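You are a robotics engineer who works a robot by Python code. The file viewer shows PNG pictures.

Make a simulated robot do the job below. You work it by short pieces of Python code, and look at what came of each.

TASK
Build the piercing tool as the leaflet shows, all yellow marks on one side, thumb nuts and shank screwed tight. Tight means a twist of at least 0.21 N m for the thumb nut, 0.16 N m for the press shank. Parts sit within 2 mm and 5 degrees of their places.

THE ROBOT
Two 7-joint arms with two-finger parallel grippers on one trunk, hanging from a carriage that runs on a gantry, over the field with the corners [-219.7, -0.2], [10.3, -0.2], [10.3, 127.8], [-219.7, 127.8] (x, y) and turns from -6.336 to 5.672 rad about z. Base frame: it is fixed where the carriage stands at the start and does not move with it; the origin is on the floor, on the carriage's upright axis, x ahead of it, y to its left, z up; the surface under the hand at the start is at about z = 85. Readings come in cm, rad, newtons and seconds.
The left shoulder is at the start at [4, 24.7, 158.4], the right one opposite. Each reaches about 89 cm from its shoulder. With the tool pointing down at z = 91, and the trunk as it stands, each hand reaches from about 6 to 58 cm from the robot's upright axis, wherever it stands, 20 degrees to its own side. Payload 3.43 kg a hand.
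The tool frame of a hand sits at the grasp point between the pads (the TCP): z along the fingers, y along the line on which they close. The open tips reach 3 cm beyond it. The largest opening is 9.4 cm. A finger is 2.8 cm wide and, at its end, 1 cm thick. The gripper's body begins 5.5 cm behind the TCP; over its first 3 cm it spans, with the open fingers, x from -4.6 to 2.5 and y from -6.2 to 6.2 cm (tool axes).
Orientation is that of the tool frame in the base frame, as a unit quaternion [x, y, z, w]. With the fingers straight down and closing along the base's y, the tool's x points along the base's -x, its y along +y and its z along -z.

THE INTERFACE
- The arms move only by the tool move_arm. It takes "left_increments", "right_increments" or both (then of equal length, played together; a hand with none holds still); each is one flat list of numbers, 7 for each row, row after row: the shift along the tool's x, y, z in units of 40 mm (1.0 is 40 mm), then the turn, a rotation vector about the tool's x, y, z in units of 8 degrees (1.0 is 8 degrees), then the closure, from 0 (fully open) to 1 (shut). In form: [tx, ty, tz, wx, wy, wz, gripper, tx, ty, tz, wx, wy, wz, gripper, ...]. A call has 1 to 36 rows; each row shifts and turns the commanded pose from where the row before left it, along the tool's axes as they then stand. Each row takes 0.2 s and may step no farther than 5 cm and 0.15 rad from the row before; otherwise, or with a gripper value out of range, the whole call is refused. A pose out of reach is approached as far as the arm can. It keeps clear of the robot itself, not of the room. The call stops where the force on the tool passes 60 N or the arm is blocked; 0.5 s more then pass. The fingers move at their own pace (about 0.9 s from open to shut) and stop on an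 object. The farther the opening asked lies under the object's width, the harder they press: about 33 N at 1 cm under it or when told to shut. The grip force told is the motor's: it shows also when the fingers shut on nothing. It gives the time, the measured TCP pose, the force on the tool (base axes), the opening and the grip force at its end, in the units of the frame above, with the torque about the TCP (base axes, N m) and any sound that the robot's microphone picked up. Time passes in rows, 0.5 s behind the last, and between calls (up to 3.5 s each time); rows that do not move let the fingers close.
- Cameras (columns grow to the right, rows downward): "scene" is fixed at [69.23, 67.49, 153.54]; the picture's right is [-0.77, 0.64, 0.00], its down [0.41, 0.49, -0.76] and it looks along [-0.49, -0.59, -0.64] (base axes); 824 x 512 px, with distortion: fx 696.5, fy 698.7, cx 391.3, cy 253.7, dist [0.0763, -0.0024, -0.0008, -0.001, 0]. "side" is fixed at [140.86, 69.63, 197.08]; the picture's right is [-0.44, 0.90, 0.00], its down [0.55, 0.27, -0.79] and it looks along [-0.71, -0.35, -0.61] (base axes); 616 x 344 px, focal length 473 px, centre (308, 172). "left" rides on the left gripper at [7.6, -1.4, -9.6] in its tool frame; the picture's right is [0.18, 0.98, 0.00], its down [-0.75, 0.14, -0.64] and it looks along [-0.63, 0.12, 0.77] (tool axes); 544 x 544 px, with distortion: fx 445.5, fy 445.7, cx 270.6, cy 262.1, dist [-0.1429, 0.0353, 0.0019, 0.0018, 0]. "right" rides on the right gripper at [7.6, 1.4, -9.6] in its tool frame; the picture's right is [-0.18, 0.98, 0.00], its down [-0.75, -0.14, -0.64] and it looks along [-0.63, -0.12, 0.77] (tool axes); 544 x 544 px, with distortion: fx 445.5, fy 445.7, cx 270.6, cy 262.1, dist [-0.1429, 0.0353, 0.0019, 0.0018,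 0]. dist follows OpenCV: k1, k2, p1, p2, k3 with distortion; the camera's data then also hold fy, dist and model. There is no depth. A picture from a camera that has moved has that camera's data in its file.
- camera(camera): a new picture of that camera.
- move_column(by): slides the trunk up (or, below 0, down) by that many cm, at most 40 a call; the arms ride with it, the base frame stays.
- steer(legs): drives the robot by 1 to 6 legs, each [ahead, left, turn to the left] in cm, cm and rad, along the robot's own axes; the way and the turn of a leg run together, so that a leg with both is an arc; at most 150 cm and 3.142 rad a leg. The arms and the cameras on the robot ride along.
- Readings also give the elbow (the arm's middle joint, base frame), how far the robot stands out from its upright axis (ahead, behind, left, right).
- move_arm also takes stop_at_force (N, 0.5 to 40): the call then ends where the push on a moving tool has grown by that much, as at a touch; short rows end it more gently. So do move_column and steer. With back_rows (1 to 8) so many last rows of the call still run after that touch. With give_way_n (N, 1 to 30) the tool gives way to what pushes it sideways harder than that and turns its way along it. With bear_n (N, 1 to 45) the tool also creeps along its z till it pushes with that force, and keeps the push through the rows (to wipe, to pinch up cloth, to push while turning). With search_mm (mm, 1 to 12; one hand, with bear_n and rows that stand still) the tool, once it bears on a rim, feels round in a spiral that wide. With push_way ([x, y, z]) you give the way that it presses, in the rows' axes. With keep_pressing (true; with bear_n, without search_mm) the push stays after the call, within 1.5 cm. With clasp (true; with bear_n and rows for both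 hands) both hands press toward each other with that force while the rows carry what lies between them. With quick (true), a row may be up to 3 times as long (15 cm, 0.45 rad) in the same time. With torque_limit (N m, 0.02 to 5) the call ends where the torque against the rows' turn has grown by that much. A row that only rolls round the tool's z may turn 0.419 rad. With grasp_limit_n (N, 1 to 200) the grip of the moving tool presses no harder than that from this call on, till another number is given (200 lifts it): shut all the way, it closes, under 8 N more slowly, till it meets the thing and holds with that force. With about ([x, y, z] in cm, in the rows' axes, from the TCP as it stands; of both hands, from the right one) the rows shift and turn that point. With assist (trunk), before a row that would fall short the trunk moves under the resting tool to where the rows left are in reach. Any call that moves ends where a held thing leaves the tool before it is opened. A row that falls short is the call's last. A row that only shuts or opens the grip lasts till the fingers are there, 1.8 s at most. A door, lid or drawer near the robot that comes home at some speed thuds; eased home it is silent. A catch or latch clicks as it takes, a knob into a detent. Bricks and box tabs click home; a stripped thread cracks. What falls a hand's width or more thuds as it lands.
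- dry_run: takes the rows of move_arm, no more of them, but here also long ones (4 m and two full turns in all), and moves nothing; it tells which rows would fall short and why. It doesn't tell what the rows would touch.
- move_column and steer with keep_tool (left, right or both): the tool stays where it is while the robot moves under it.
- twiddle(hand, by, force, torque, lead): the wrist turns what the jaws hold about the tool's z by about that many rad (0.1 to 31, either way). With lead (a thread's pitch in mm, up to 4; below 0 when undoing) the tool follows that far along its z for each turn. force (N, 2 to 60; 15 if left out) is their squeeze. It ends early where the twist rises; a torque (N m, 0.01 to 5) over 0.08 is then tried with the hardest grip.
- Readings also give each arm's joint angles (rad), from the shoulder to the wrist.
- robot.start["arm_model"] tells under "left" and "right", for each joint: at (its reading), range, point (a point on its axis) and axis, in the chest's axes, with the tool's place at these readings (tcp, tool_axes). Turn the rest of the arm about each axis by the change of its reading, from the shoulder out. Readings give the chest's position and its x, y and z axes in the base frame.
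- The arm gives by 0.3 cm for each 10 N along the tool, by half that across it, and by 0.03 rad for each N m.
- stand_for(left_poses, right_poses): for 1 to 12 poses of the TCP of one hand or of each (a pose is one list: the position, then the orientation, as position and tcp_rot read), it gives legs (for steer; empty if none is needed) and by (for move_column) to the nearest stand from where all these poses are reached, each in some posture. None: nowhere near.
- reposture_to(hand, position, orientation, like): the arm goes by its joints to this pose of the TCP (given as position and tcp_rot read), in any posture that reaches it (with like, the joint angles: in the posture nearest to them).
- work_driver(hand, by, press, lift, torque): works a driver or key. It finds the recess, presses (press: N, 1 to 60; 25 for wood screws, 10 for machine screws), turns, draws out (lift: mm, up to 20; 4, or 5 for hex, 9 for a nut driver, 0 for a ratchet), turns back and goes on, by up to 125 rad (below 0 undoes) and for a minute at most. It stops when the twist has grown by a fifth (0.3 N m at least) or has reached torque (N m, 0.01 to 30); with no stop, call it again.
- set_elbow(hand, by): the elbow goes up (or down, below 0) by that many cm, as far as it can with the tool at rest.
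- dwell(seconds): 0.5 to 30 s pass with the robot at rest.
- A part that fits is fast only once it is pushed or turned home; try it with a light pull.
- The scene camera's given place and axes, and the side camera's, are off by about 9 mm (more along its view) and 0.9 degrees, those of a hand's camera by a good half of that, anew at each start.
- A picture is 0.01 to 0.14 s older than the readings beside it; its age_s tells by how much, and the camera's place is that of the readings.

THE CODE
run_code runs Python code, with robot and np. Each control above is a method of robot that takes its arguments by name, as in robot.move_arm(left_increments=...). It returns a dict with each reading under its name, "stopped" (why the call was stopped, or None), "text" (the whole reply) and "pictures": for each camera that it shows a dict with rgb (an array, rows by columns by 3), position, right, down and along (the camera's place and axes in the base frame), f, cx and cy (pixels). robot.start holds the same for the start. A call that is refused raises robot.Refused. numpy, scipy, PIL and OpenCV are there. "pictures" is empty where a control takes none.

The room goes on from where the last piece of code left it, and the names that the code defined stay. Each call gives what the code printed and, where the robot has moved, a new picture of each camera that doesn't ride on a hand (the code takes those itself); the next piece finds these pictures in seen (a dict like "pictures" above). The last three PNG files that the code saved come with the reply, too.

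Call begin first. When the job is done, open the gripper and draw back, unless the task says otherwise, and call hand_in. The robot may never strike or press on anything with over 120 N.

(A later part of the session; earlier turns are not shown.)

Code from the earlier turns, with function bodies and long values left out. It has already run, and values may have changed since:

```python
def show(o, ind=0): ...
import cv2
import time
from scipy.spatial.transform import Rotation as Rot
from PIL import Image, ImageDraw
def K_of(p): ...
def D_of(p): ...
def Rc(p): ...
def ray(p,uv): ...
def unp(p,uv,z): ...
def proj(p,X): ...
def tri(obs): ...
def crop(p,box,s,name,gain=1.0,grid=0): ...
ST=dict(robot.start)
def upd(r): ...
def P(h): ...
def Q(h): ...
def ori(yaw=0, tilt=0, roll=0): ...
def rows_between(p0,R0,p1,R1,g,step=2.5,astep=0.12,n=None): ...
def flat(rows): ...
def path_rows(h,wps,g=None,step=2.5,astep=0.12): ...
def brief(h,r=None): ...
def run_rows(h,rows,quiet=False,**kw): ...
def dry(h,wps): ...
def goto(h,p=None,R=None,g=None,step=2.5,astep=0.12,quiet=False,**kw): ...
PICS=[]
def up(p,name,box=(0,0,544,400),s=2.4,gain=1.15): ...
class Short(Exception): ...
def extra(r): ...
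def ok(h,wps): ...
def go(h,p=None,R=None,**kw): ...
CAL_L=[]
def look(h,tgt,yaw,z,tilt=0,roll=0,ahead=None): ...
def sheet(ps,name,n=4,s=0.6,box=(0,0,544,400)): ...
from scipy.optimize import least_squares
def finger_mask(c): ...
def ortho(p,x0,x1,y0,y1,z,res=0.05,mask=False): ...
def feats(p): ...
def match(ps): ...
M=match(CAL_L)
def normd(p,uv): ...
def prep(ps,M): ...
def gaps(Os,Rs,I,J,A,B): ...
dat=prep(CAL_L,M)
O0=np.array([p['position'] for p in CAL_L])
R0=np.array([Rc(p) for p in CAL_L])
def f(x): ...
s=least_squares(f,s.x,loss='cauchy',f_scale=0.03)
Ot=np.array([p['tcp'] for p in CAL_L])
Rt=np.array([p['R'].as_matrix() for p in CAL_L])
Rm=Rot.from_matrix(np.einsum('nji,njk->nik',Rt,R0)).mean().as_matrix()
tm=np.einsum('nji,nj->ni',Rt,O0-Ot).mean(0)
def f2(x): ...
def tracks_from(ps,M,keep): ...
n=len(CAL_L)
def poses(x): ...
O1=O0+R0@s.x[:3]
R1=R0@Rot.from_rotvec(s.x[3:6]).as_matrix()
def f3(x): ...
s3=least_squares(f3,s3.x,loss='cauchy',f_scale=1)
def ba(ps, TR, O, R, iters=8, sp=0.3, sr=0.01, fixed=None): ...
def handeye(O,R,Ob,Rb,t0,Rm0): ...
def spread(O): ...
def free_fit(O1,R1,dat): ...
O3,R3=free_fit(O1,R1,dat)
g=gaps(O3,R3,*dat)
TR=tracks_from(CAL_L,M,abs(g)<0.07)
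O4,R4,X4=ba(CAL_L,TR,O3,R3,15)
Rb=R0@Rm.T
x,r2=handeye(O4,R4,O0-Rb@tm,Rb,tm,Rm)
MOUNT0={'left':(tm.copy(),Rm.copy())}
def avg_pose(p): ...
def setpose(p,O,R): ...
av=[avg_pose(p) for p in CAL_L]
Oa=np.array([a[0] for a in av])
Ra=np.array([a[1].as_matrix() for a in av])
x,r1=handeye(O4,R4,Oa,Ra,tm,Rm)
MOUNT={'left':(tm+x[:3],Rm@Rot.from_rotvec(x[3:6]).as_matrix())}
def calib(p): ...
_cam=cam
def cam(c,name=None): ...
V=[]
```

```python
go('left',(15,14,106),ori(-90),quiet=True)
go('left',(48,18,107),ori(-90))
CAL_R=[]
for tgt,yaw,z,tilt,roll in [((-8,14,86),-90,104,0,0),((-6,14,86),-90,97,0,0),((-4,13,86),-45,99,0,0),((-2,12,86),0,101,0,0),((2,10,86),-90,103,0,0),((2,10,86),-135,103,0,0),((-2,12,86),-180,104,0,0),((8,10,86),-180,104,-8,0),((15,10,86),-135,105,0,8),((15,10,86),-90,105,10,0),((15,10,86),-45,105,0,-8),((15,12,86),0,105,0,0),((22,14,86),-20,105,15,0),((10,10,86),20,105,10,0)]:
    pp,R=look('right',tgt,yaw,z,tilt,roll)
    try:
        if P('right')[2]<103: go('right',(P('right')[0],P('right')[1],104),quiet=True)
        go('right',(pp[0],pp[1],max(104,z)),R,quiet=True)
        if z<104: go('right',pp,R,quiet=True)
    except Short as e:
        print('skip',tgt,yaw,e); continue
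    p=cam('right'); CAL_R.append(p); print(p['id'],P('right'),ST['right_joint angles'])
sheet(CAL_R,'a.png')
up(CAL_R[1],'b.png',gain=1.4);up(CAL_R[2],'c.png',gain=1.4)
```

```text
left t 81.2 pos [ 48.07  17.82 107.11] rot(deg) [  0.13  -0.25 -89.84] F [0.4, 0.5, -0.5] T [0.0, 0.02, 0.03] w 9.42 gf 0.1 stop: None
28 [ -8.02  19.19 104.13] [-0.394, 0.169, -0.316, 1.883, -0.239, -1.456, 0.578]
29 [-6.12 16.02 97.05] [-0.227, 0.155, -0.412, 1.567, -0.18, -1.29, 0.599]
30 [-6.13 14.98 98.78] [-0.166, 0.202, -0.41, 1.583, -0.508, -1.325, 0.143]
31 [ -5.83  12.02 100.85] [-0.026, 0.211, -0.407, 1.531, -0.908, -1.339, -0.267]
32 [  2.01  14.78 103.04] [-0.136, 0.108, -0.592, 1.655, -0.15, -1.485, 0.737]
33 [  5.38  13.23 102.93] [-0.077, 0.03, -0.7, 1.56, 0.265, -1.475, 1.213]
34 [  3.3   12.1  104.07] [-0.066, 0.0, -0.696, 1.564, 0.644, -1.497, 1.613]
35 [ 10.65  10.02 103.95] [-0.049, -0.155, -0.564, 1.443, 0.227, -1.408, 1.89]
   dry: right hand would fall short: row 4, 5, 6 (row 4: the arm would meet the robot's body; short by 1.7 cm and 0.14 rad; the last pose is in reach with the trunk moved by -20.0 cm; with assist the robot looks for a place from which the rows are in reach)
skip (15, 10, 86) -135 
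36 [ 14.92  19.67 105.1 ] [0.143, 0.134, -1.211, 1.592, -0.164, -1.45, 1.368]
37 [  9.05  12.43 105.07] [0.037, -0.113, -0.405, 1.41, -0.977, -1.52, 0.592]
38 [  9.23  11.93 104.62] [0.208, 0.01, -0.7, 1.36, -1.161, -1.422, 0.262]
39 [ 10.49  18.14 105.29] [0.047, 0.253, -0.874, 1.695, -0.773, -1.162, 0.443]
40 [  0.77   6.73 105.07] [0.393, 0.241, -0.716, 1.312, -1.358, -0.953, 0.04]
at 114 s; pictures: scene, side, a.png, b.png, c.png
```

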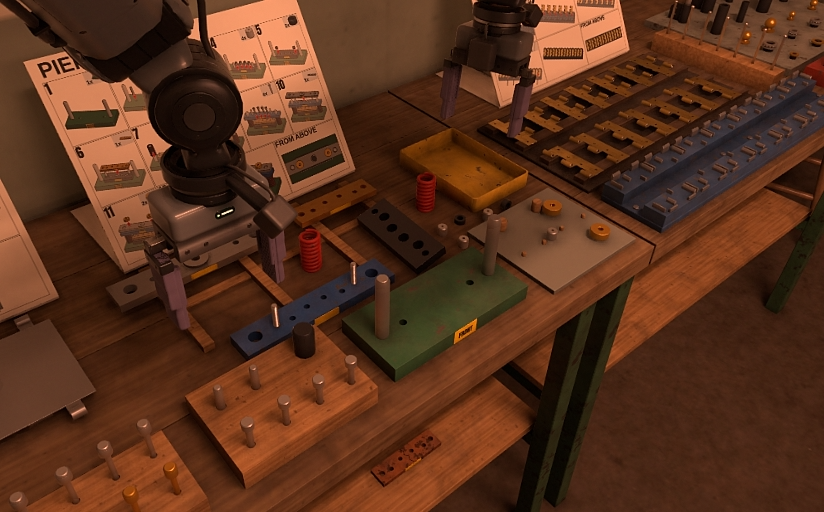

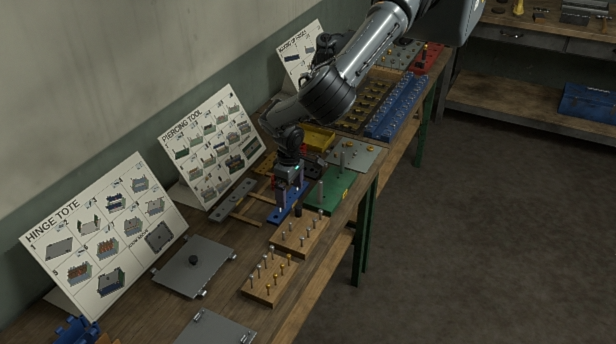

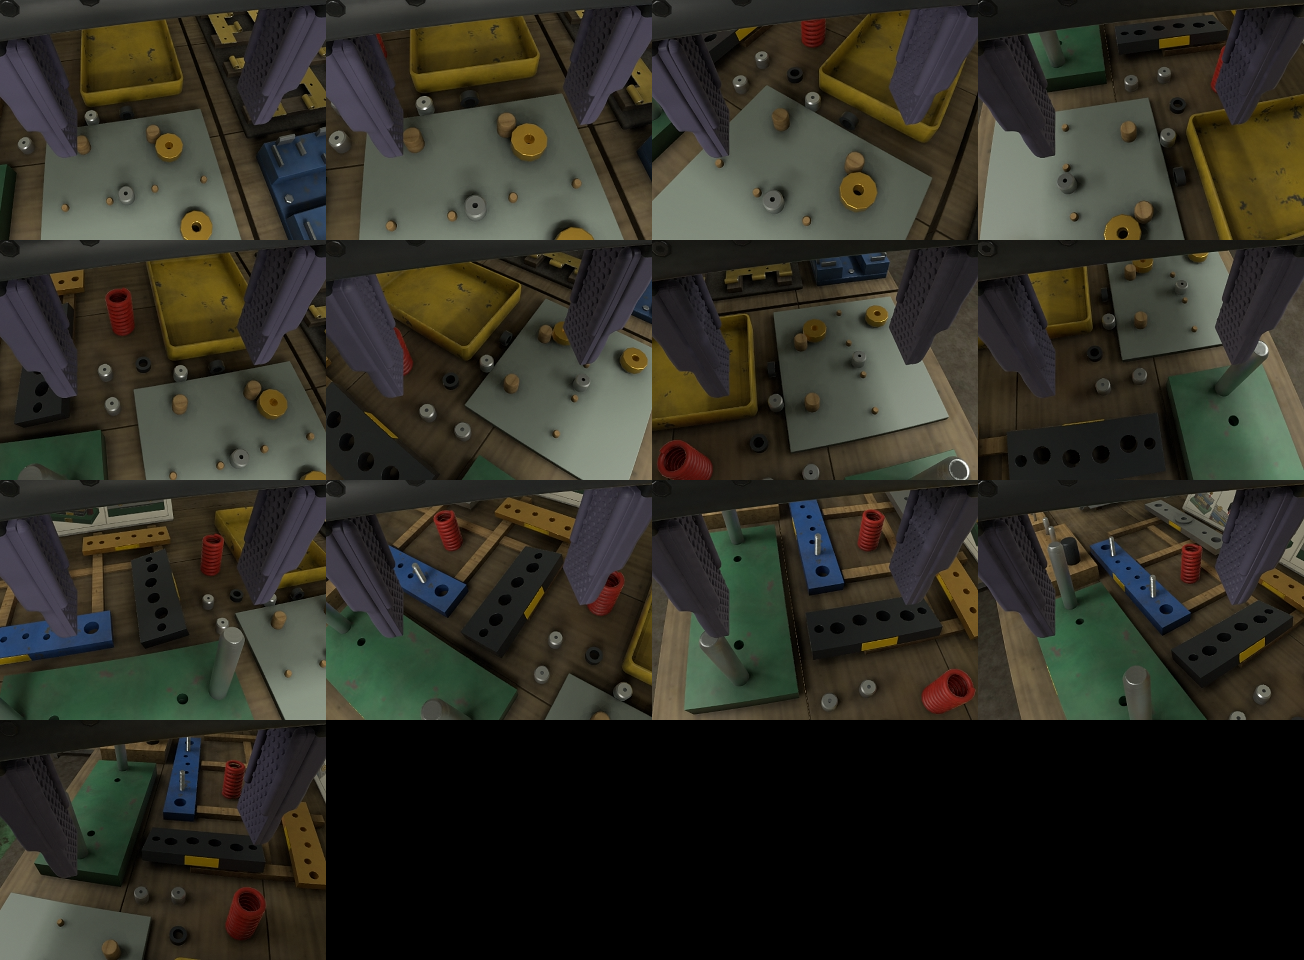

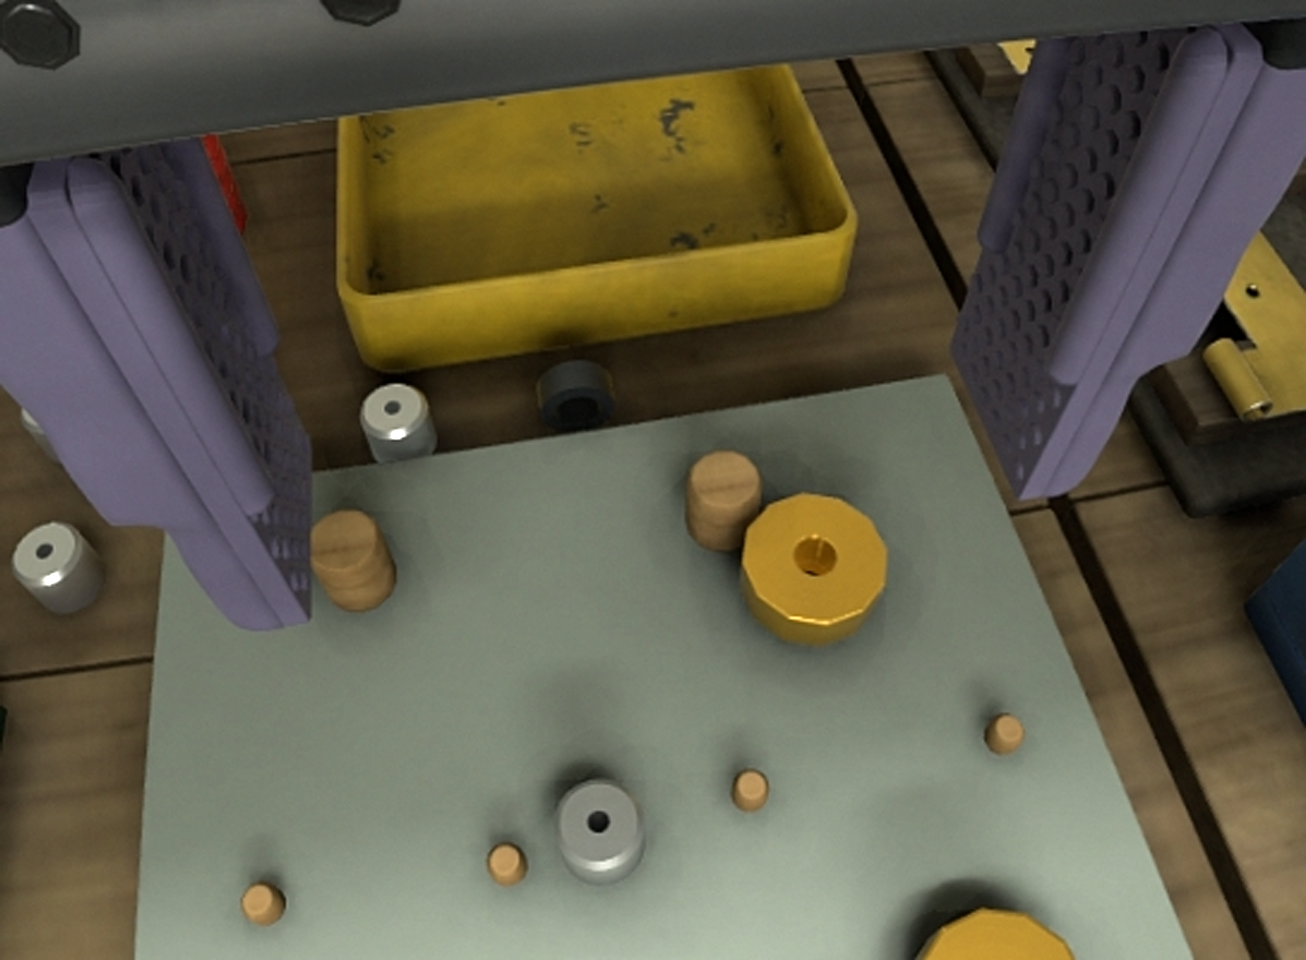

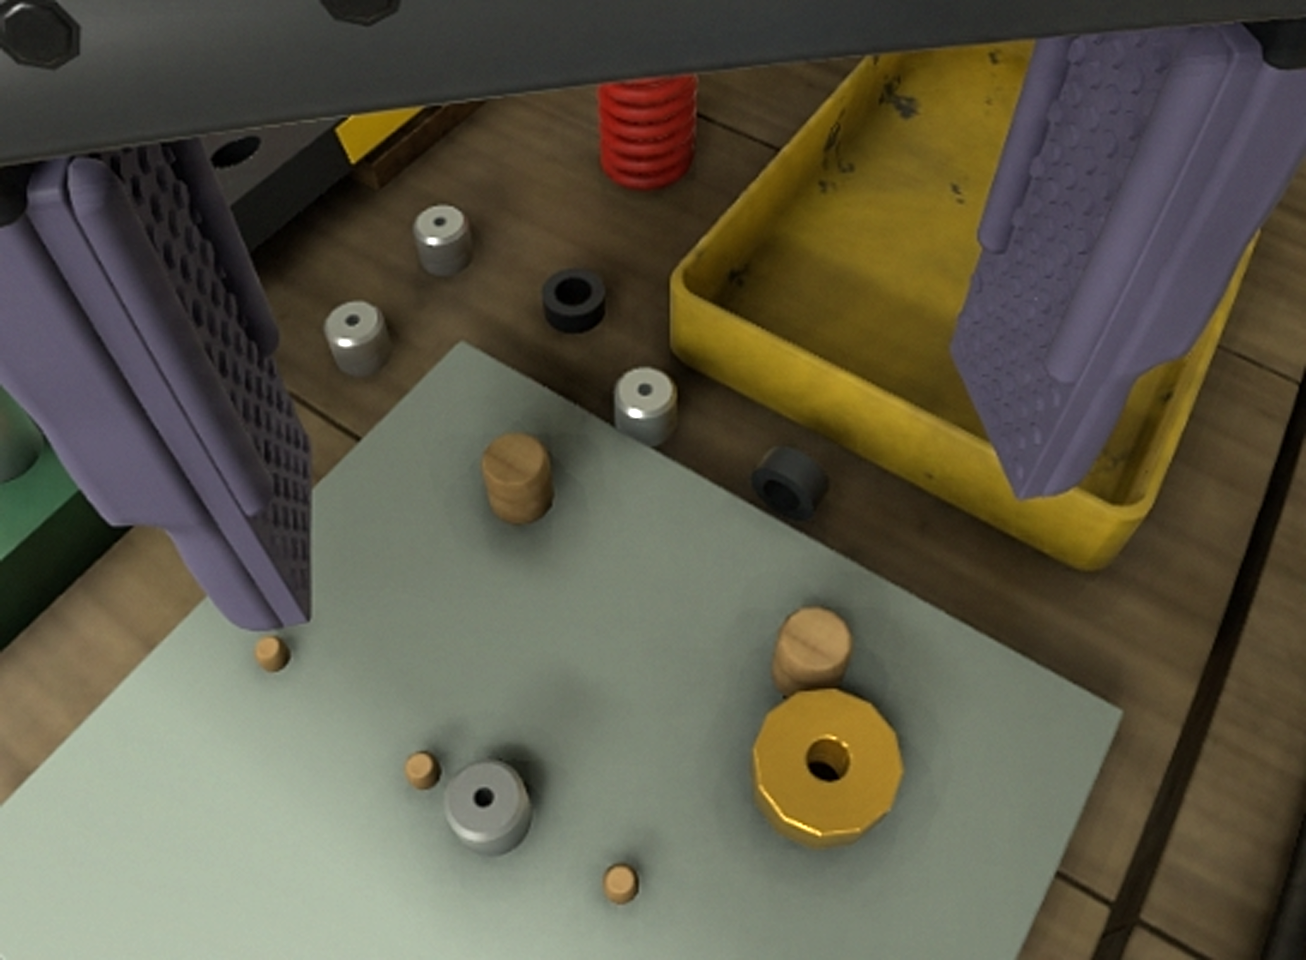

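```python
O0r=np.array([p['position'] for p in CAL_R]);R0r=np.array([Rc(p) for p in CAL_R])
Otr=np.array([p['tcp'] for p in CAL_R]);Rtr=np.array([p['R'].as_matrix() for p in CAL_R])
Rmr=Rot.from_matrix(np.einsum('nji,njk->nik',Rtr,R0r)).mean().as_matrix(); tmr=np.einsum('nji,nj->ni',Rtr,O0r-Otr).mean(0)
print(tmr,Rmr)
MOUNT0['right']=(tmr,Rmr);MOUNT['right']=(tmr.copy(),Rmr.copy())
for p in CAL_R: calib(p); feats(p)
ALL=CAL_L+[V[0]]+CAL_R
feats(V[0])
t0=time.time();MA=match(ALL);print(len(MA),time.time()-t0)
dat=prep(ALL,MA)
Pa=np.array([p['tcpa'] for p in ALL]);Ra=np.array([p['Ra'].as_matrix() for p in ALL]);isr=np.array([p['cam']=='right' for p in ALL])
def cams(x):
    t=np.where(isr[:,None],MOUNT['right'][0]+x[6:9],MOUNT['left'][0]+x[:3])
    Rm_=np.where(isr[:,None,None],MOUNT['right'][1]@Rot.from_rotvec(x[9:12]).as_matrix(),MOUNT['left'][1]@Rot.from_rotvec(x[3:6]).as_matrix())
    return Pa+np.einsum('nij,nj->ni',Ra,t),Ra@Rm_
x=np.zeros(12)
for fs in (0.3,0.1): x=least_squares(lambda x:np.r_[gaps(*cams(x),*dat),x[[2,8]]*3],x,loss='cauchy',f_scale=fs).x
print(x)
O1,R1=cams(x)
O3,R3=free_fit(O1,R1,dat); g=gaps(O3,R3,*dat); print(np.median(abs(g)),(abs(g)<0.06).mean(), abs(O3-O1).max())
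TR=tracks_from(ALL,MA,abs(g)<0.06); print(len(TR),np.bincount([len(t) for t in TR]))
O4,R4,X4=ba(ALL,TR,O3,R3,15,sp=0.15,sr=0.005)
def he2(x):
    G=Rot.from_rotvec(x[12:15]).as_matrix();c=O4.mean(0)
    Oa=(O4-c)@G.T*(1+x[18])+c+x[15:18];Rr=G@R4
    t=np.where(isr[:,None],MOUNT['right'][0]+x[6:9],MOUNT['left'][0]+x[:3])
    Rm_=np.where(isr[:,None,None],MOUNT['right'][1]@Rot.from_rotvec(x[9:12]).as_matrix(),MOUNT['left'][1]@Rot.from_rotvec(x[3:6]).as_matrix())
    Rtool=Rr@Rm_.transpose(0,2,1);Pt=Oa-np.einsum('nij,nj->ni',Rtool,t)
    return np.c_[(Pt-Pa)/0.05,Rot.from_matrix(Rtool@Ra.transpose(0,2,1)).as_rotvec()/0.0015].ravel(),Oa,Rr
s=least_squares(lambda x:he2(x)[0],np.zeros(19));xh=s.x;r=he2(xh)[0].reshape(-1,6);r=np.c_[r[:,:3]*0.05,np.degrees(r[:,3:]*0.0015)]
print(xh,np.sqrt(np.diag(np.linalg.inv(s.jac.T@s.jac))));print(r.std(0),r[isr].mean(0),r[~isr].mean(0));print(r)
print(MOUNT['left'][0]+xh[:3],MOUNT['right'][0]+xh[6:9])
```

```text
[ 7.65   1.436 -9.674] [[-0.185 -0.754 -0.631]
 [ 0.983 -0.142 -0.118]
 [-0.    -0.642  0.767]]
8819 22.676740407943726
[-0.099 -0.033 -0.028  0.002  0.001  0.002 -0.123  0.229 -0.282  0.01  -0.007 -0.001]
0.030529484049482747 0.6277355709264089 0.29046785101333583
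1654 [   0    0 1017  321  135   58   47   28   10    9   11    6    3    2    2    1    2    2]
BA median px 0.15816042121406923
[-0.011 -0.003 -0.087  0.001 -0.     0.001  0.083  0.153 -0.154  0.003 -0.004  0.002 -0.001 -0.002 -0.001 -0.027  0.058 -0.022  0.005] [0.017 0.017 0.086 0.    0.001 0.001 0.018 0.018 0.087 0.    0.001 0.001 0.    0.    0.001 0.012 0.012 0.086 0.001]
[0.043 0.035 0.055 0.056 0.098 0.053] [ 0.006 -0.009 -0.001 -0.01  -0.029  0.001] [-0.005  0.007  0.001  0.013  0.039  0.001]
[[ 0.033  0.032 -0.026  0.06  -0.116 -0.021]
 [-0.002  0.024 -0.151  0.021  0.034  0.06 ]
 [ 0.029 -0.001  0.08   0.067  0.062  0.005]
 [-0.034  0.027  0.015  0.024  0.173  0.073]
 [-0.043 -0.031  0.02   0.122  0.074  0.011]
 [ 0.072 -0.058  0.003 -0.016 -0.08   0.052]
 [ 0.019  0.02   0.098  0.046 -0.079 -0.06 ]
 [ 0.012 -0.007  0.055  0.06  -0.034 -0.096]
 [-0.115 -0.014  0.01   0.011 -0.103  0.046]
 [-0.012 -0.033  0.005 -0.043  0.07  -0.079]
 [ 0.047  0.046 -0.06   0.064  0.167 -0.011]
 [-0.041  0.033  0.012  0.035  0.031 -0.008]
 [-0.041  0.05  -0.043 -0.038  0.142  0.026]
 [-0.07   0.034 -0.021 -0.023 -0.068  0.016]
 [ 0.034 -0.002  0.036 -0.059  0.045  0.033]
 [-0.009  0.02   0.007 -0.019  0.076  0.035]
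 [ 0.038 -0.02  -0.02  -0.089  0.27  -0.07 ]
 [-0.043  0.068 -0.088 -0.042 -0.037 -0.059]
 [-0.032 -0.024 -0.019 -0.052 -0.026 -0.034]
 [ 0.014  0.003  0.013  0.018 -0.06   0.005]
 [ 0.018 -0.002  0.016 -0.051 -0.054 -0.051]
 [ 0.009  0.042  0.004 -0.078 -0.087  0.023]
 [-0.032 -0.008  0.031  0.058  0.075 -0.06 ]
 [ 0.052 -0.074 -0.008  0.003  0.052  0.023]
 [-0.021 -0.035  0.064  0.047 -0.19  -0.05 ]
 [ 0.046  0.012 -0.072  0.059 -0.067 -0.065]
 [ 0.057 -0.074 -0.078 -0.029  0.021  0.087]
 [ 0.04  -0.042  0.126  0.027  0.078  0.089]
 [-0.057  0.022 -0.011  0.045 -0.026  0.079]
 [ 0.032 -0.007  0.002 -0.132 -0.05   0.021]]
[ 8.205 -0.998 -9.888] [ 7.733  1.589 -9.828]
at 114 s; pictures: none, as the robot has not moved
```

```python
_,Ob,Rb=he2(xh)
MOUNT['left']=(MOUNT['left'][0]+xh[:3],MOUNT['left'][1]@Rot.from_rotvec(xh[3:6]).as_matrix())
MOUNT['right']=(MOUNT['right'][0]+xh[6:9],MOUNT['right'][1]@Rot.from_rotvec(xh[9:12]).as_matrix())
for p,o,R in zip(ALL,Ob,Rb): setpose(p,o,R)
G=Rot.from_rotvec(xh[12:15]).as_matrix();c=O4.mean(0);XW=(X4-c)@G.T*(1+xh[18])+c+xh[15:18]
L=np.array([len(t) for t in TR])
h,e=np.histogram(XW[L>=3,2],bins=np.arange(84,97,0.1));print([(round(a,1),int(b)) for a,b in zip(e,h) if b>2])
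def mosaic(ps,x0,x1,y0,y1,z,res,name,gain=1.4,step=2):
    ims=[]
    for p in ps:
        im,m,u,v=ortho(p,x0,x1,y0,y1,z,res,True); im=im.astype(np.float32); im[cv2.erode(m,np.ones((3,3),np.uint8))==0]=np.nan; ims.append(im)
    import warnings
    with warnings.catch_warnings():
        warnings.simplefilter('ignore'); out=np.nan_to_num(np.nanmedian(np.array(ims),0))
    I=Image.fromarray(np.clip(out*gain,0,255).astype(np.uint8));d=ImageDraw.Draw(I)
    for x in np.arange(np.ceil(x0/step)*step,x1,step): d.line([((x-x0)/res,0),((x-x0)/res,6)],fill='yellow');d.text(((x-x0)/res+2,6),'%g'%x,fill='yellow')
    for y in np.arange(np.ceil(y0/step)*step,y1,step): d.line([(0,(y1-y)/res),(6,(y1-y)/res)],fill='yellow');d.text((8,(y1-y)/res-5),'%g'%y,fill='yellow')
    if name:I.save(name)
    return I
mosaic(ALL,-16,58,-14,32,87,0.05,'a.png')
```

```text
[(np.float64(84.7), 4), (np.float64(84.8), 3), (np.float64(85.0), 11), (np.float64(85.1), 20), (np.float64(85.2), 15), (np.float64(85.3), 22), (np.float64(85.4), 47), (np.float64(85.5), 44), (np.float64(85.6), 4), (np.float64(85.7), 8), (np.float64(85.8), 11), (np.float64(85.9), 9), (np.float64(86.0), 11), (np.float64(86.1), 17), (np.float64(86.2), 17), (np.float64(86.3), 71), (np.float64(86.4), 18), (np.float64(86.5), 11), (np.float64(86.6), 17), (np.float64(86.7), 31), (np.float64(86.8), 17), (np.float64(87.1), 3), (np.float64(87.2), 9), (np.float64(87.3), 23), (np.float64(87.4), 22), (np.float64(87.5), 23), (np.float64(87.6), 15), (np.float64(87.7), 19), (np.float64(87.8), 8), (np.float64(87.9), 12), (np.float64(88.0), 8), (np.float64(88.1), 62), (np.float64(88.2), 4), (np.float64(90.0), 3), (np.float64(90.3), 3)]
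at 114 s; pictures: a.png
```

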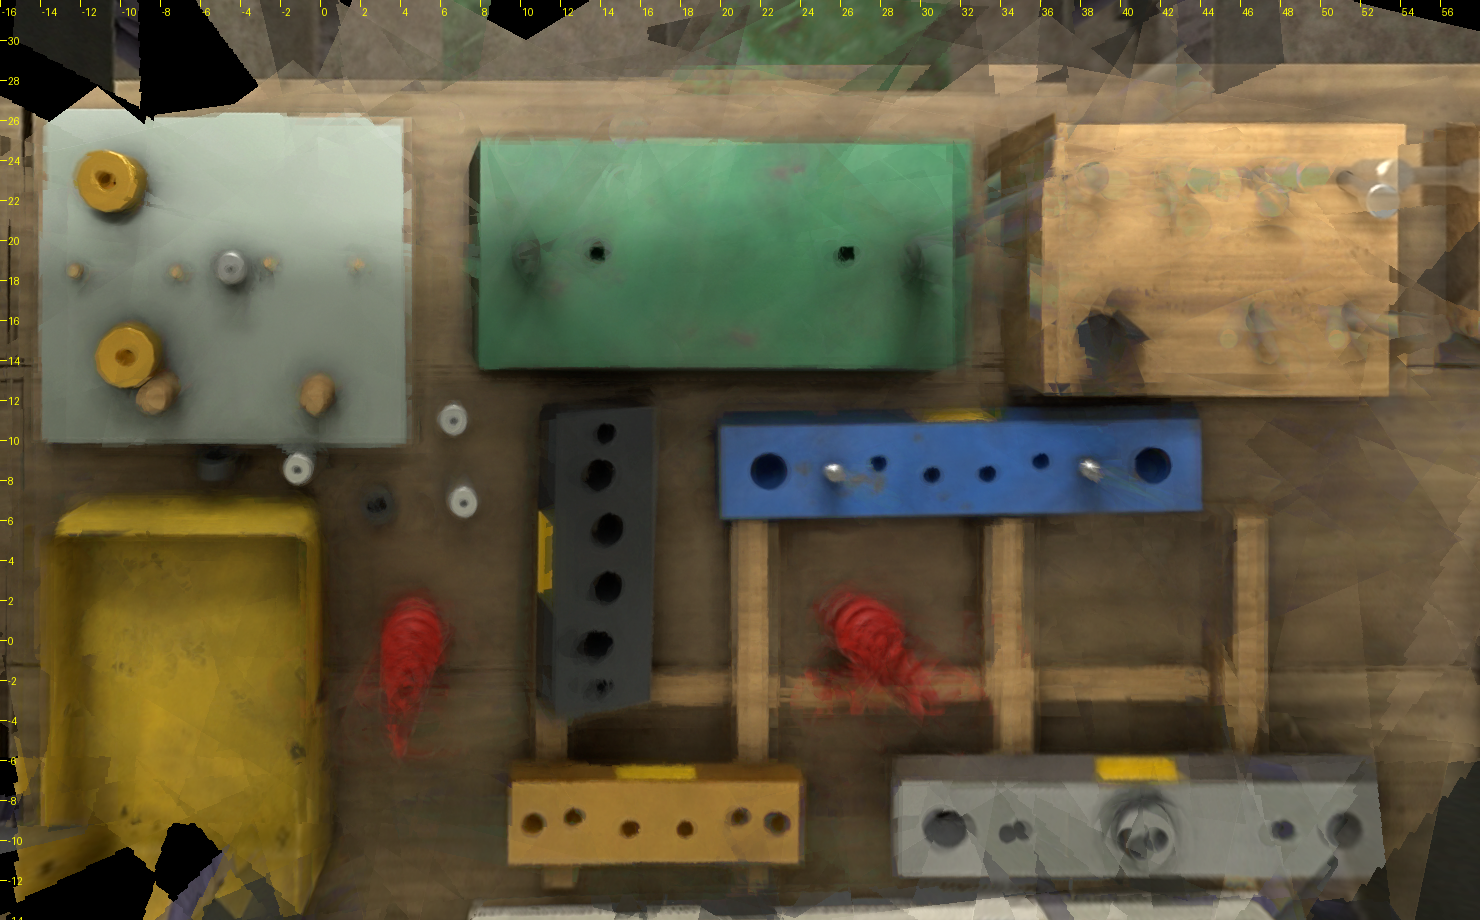

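```python
from scipy.ndimage import map_coordinates, gaussian_filter
FM={c:cv2.erode(finger_mask(c),np.ones((5,5),np.uint8)) for c in('left','right')}
def gimg(p):
    if 'g' not in p: p['g']=gaussian_filter(np.sqrt(p['rgb'].astype(float)+4),(0.6,0.6,0))
    return p['g']
def basis(n):
    n=np.array(n,float);n/=np.linalg.norm(n);a=np.array([1,0,0.]) if abs(n[0])<0.9 else np.array([0,1.,0])
    a=a-n*(a@n);a/=np.linalg.norm(a);return a,np.cross(n,a),n
def edge_search(p,uv,nn,w,sign=0,mask=True,thr=0.12):
    s=np.arange(-w-1,w+1.01,0.25);pts=uv[:,None]+nn[:,None]*s[None,:,None]
    g=gimg(p);v=np.stack([map_coordinates(g[...,k],[pts[...,1],pts[...,0]],order=1,mode='nearest') for k in range(3)],-1)
    d=(v[:,4:]-v[:,:-4]);s=s[2:-2]
    m=np.linalg.norm(d,axis=2)/np.sqrt(3) if sign==0 else np.maximum(sign*d.mean(2),0)
    mw=m*np.exp(-0.5*(s/(1.2*w))**2)
    k=mw.argmax(1);i=np.arange(len(uv));okk=(k>1)&(k<len(s)-2)&(m[i,k]>thr)
    k=np.clip(k,2,len(s)-3);a,b,c=m[i,k-2],m[i,k],m[i,k+2];off=np.clip(0.5*(a-c)/(a-2*b+c-1e-9),-1,1)*0.5
    e=uv+nn*(s[k]+off)[:,None]
    H,W=p['rgb'].shape[:2]
    okk&=(e[:,0]>2)&(e[:,0]<W-3)&(e[:,1]>2)&(e[:,1]<H-3)
    if mask and p.get('cam') in FM: okk&=FM[p['cam']][np.clip(e[:,1].astype(int),0,543),np.clip(e[:,0].astype(int),0,543)]>0
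    return e,okk,b
def circ(c,r,n=(0,0,1),N=36):
    a,b,_=basis(n);t=np.arange(N)*2*np.pi/N
    return np.array(c,float)+r*(np.cos(t)[:,None]*a+np.sin(t)[:,None]*b)
def infront(p,c):
    v=(np.array(c)-p['position'])@Rc(p); return v[2]>1 and np.hypot(v[0],v[1])/v[2]<0.95
def fit_circle(ps,c,r,sign=0,n=(0,0,1),ws=(6,4,2.5,2,1.5),fixz=False,fixr=False,mask=True,half=None,maxd=45,verbose=True,name=''):
    c=np.array(c,float);a,b,n=basis(n)
    for w in ws:
        Os=[];Ds=[];used=[]
        for p in ps:
            if not infront(p,c) or np.linalg.norm(c-p['position'])>maxd: continue
            C=circ(c,r,n);uv=proj(p,C);t=np.roll(uv,-1,0)-np.roll(uv,1,0);nn=np.c_[t[:,1],-t[:,0]];nn/=np.linalg.norm(nn,axis=1,keepdims=True)
            nn*=np.sign(((uv-uv.mean(0))*nn).sum(1))[:,None]
            e,k,_=edge_search(p,uv,nn,w,sign,mask)
            if half is not None:
                dv=c-p['position'];dv-=n*(dv@n);dv/=np.linalg.norm(dv);k&=half*((C-c)@dv)/r>-0.2
            if k.sum()<10: continue
            Ds.append(ray(p,e[k]));Os.append(np.tile(p['position'],(k.sum(),1)));used.append(p)
        if not Ds: print(name,'no edges');return None
        D=np.vstack(Ds);O=np.vstack(Os)
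        def f(x):
            cc=c+a*x[0]+b*x[1]+n*(0 if fixz else x[2]);X=O+D*(((cc-O)@n)/(D@n))[:,None]
            return np.r_[np.linalg.norm(X-cc,axis=1)-(r+(0 if fixr else x[3])),x*1e-3]
        s=least_squares(f,np.zeros(4),loss='cauchy',f_scale=0.012*w);x=s.x
        c=c+a*x[0]+b*x[1]+n*(0 if fixz else x[2]);r=r+(0 if fixr else x[3])
    res=f(x)[:-4] if False else s.fun[:-4]
    if verbose: print(name,'c',c,'dia %.3f'%(2*r),'views',len(used),'med %.3f'%np.median(abs(res)))
    return dict(c=c,r=r,n=n,used=used)
def show_fits(items,name,cell=130,per=10,gain=1.5):
    ims=[]
    for p,curves in items:
        uvs=[proj(p,C) for C in curves];al=np.vstack(uvs);m=(al.max(0)+al.min(0))/2;h=max((al.max(0)-al.min(0)).max()*0.5+8,14);s=cell/(2*h)
        A=np.array([[s,0,cell/2-s*m[0]],[0,s,cell/2-s*m[1]]])
        im=cv2.warpAffine(p['rgb'],A,(cell,cell),flags=cv2.INTER_CUBIC);im=np.clip(im*float(gain),0,255).astype(np.uint8)
        for uv in uvs:
            for q in uv: cv2.circle(im,tuple(int(round(v)) for v in (q*s+A[:,2])),0 if cell<200 else 1,(255,0,255),-1)
        ims.append(im[::-1,::-1])
    while len(ims)%per and len(ims)>per: ims.append(np.zeros_like(ims[0]))
    Image.fromarray(np.vstack([np.hstack(ims[i:i+per]) for i in range(0,len(ims),per)])).save(name)
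F={}
for nm,c,r,sg in [('gh0',(13.85,19.35,87.4),0.42,1),('gh1',(26.25,19.3,87.4),0.42,1),
  ('bl0',(22.4,8.5,86.8),0.85,1),('bl1',(41.6,8.75,86.8),0.85,1),('bp0',(27.9,8.85,86.8),0.35,1),('bp1',(30.55,8.3,86.8),0.35,1),('bp2',(33.35,8.35,86.8),0.35,1),('bp3',(36,8.95,86.8),0.35,1),
  ('or0',(10.65,-9.1,87.2),0.45,1),('or1',(22.85,-9.1,87.2),0.45,1),('op0',(12.65,-8.85,87.2),0.35,1),('op1',(15.5,-9.4,87.2),0.35,1),('op2',(18.25,-9.4,87.2),0.35,1),('op3',(21,-8.85,87.2),0.35,1),
  ('bu0',(6.65,11,86.8),0.55,-1),('bu1',(7.15,6.9,86.8),0.55,-1),('bu2',(-1.15,8.6,86.8),0.55,-1),('bu3',(-4.5,18.6,87.2),0.18,1),
  ('nu0',(-10.6,23,87.1),0.4,1),('nu1',(-9.7,14.2,87.1),0.4,1),('sp0',(2.8,6.8,86.3),0.45,1)]:
    F[nm]=fit_circle(ALL,c,r,sg,name=nm)
it=[]
for nm,f_ in F.items():
    u=sorted(f_['used'],key=lambda p:np.linalg.norm(p['position']-f_['c']))
    for p in u[:3]: it.append((p,[circ(f_['c'],f_['r'])]))
show_fits(it,'a.png',per=9)
```

```text
gh0 c [13.715 19.267 87.626] dia 1.037 views 12 med 0.013
gh1 c [25.906 19.257 87.631] dia 1.031 views 12 med 0.012
bl0 c [22.495  8.347 86.749] dia 1.825 views 19 med 0.010
bl1 c [41.7    8.61  86.743] dia 1.824 views 7 med 0.009
bp0 c [27.988  8.727 86.75 ] dia 0.816 views 15 med 0.010
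bp1 c [30.696  8.163 86.751] dia 0.815 views 13 med 0.011
bp2 c [33.498  8.202 86.747] dia 0.812 views 14 med 0.012
bp3 c [36.194  8.844 86.742] dia 0.806 views 10 med 0.010
or0 c [10.679 -8.712 87.371] dia 1.000 views 4 med 0.016
or1 c [22.874 -8.741 87.356] dia 1.012 views 6 med 0.014
op0 c [12.683 -8.409 87.38 ] dia 0.823 views 5 med 0.015
op1 c [15.375 -9.011 87.379] dia 0.831 views 8 med 0.015
op2 c [18.173 -9.023 87.368] dia 0.825 views 8 med 0.013
op3 c [20.877 -8.439 87.36 ] dia 0.827 views 6 med 0.014
bu0 c [ 6.657 10.904 86.592] dia 1.585 views 21 med 0.020
bu1 c [ 7.163  6.743 86.613] dia 1.584 views 20 med 0.020
bu2 c [-1.191  8.399 86.628] dia 1.605 views 14 med 0.016
bu3 c [-4.459 18.676 87.561] dia 0.345 views 11 med 0.014
nu0 c [-10.416  22.969  87.548] dia 0.831 views 5 med 0.018
nu1 c [-9.609 14.312 87.455] dia 0.850 views 7 med 0.011
sp0 c [ 2.774  6.193 85.954] dia 1.026 views 15 med 0.012
at 114 s; pictures: a.png
```

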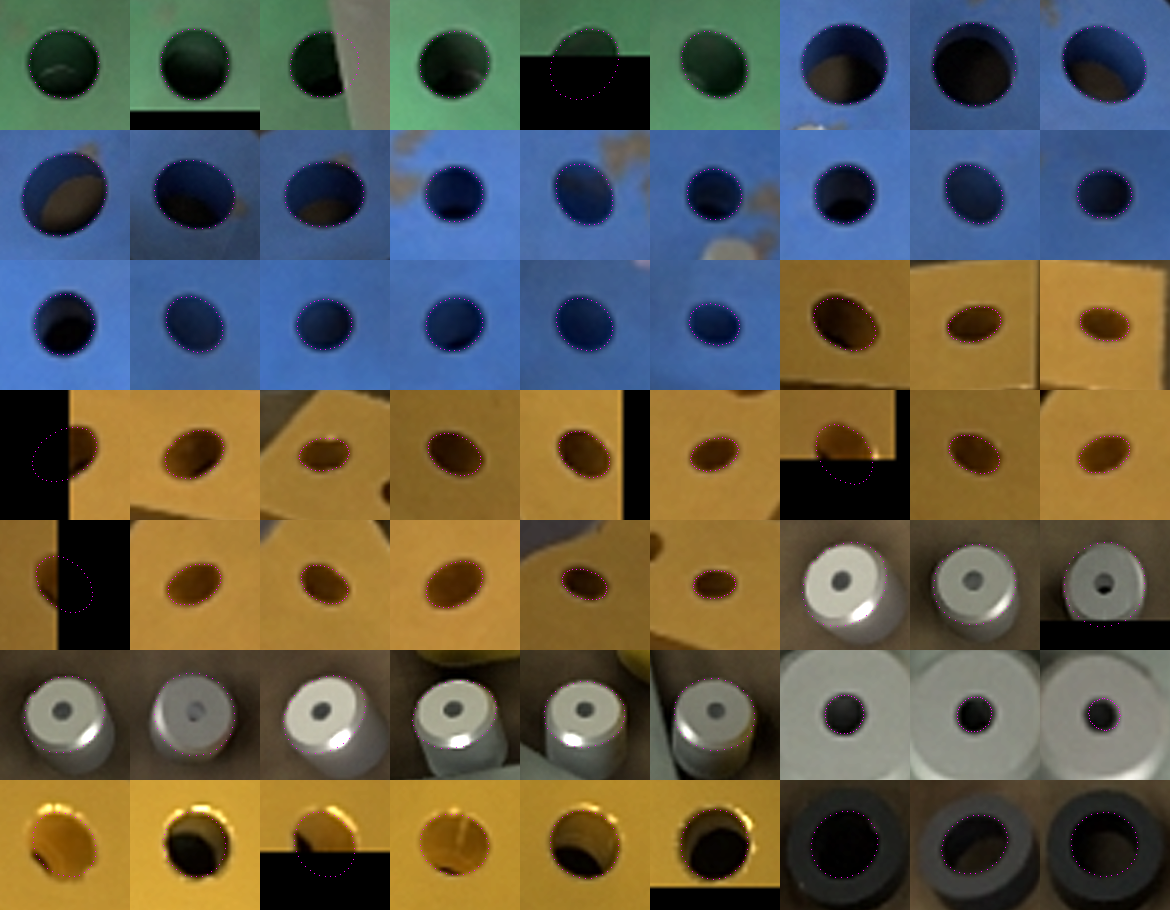

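```python
go('right',(-8,12,106),ori(-45),quiet=True); go('right',(-20,14,106),ori(-90),quiet=True)
NEW=[]
for tgt,yaw,z,tilt in [((45,19,88),-90,103,0),((45,19,88),-45,103,0),((45,19,88),0,103,0),((42,-8,87),-60,103,-5),((38,-8,87),-90,101,-5),((38,-8,87),-130,103,-5),((17,-6,87),-90,101,-5),((17,-6,87),-130,103,-5)]:
    pp,R=look('left',tgt,yaw,z,tilt)
    try: go('left',pp,R,quiet=True)
    except Short as e: print('skip',tgt,yaw); continue
    p=cam('left'); NEW.append(p); print(p['id'],P('left'))
sheet(NEW,'a.png')
crop(NEW[0],(0,0,544,400),2.4,'b.png',1.2,grid=20);crop(NEW[2],(0,0,544,400),2.4,'c.png',1.2,grid=20)
```

```text
41 [ 45.16  22.74 102.93]
42 [ 42.12  21.82 102.88]
43 [ 41.25  18.96 103.02]
44 [ 40.5   -5.25 103.31]
45 [ 38.16  -6.13 100.94]
46 [ 39.62  -5.94 102.91]
47 [ 17.12  -3.72 101.02]
48 [ 18.7   -3.86 103.03]
at 132 s; pictures: scene, side, a.png, b.png, c.png
```

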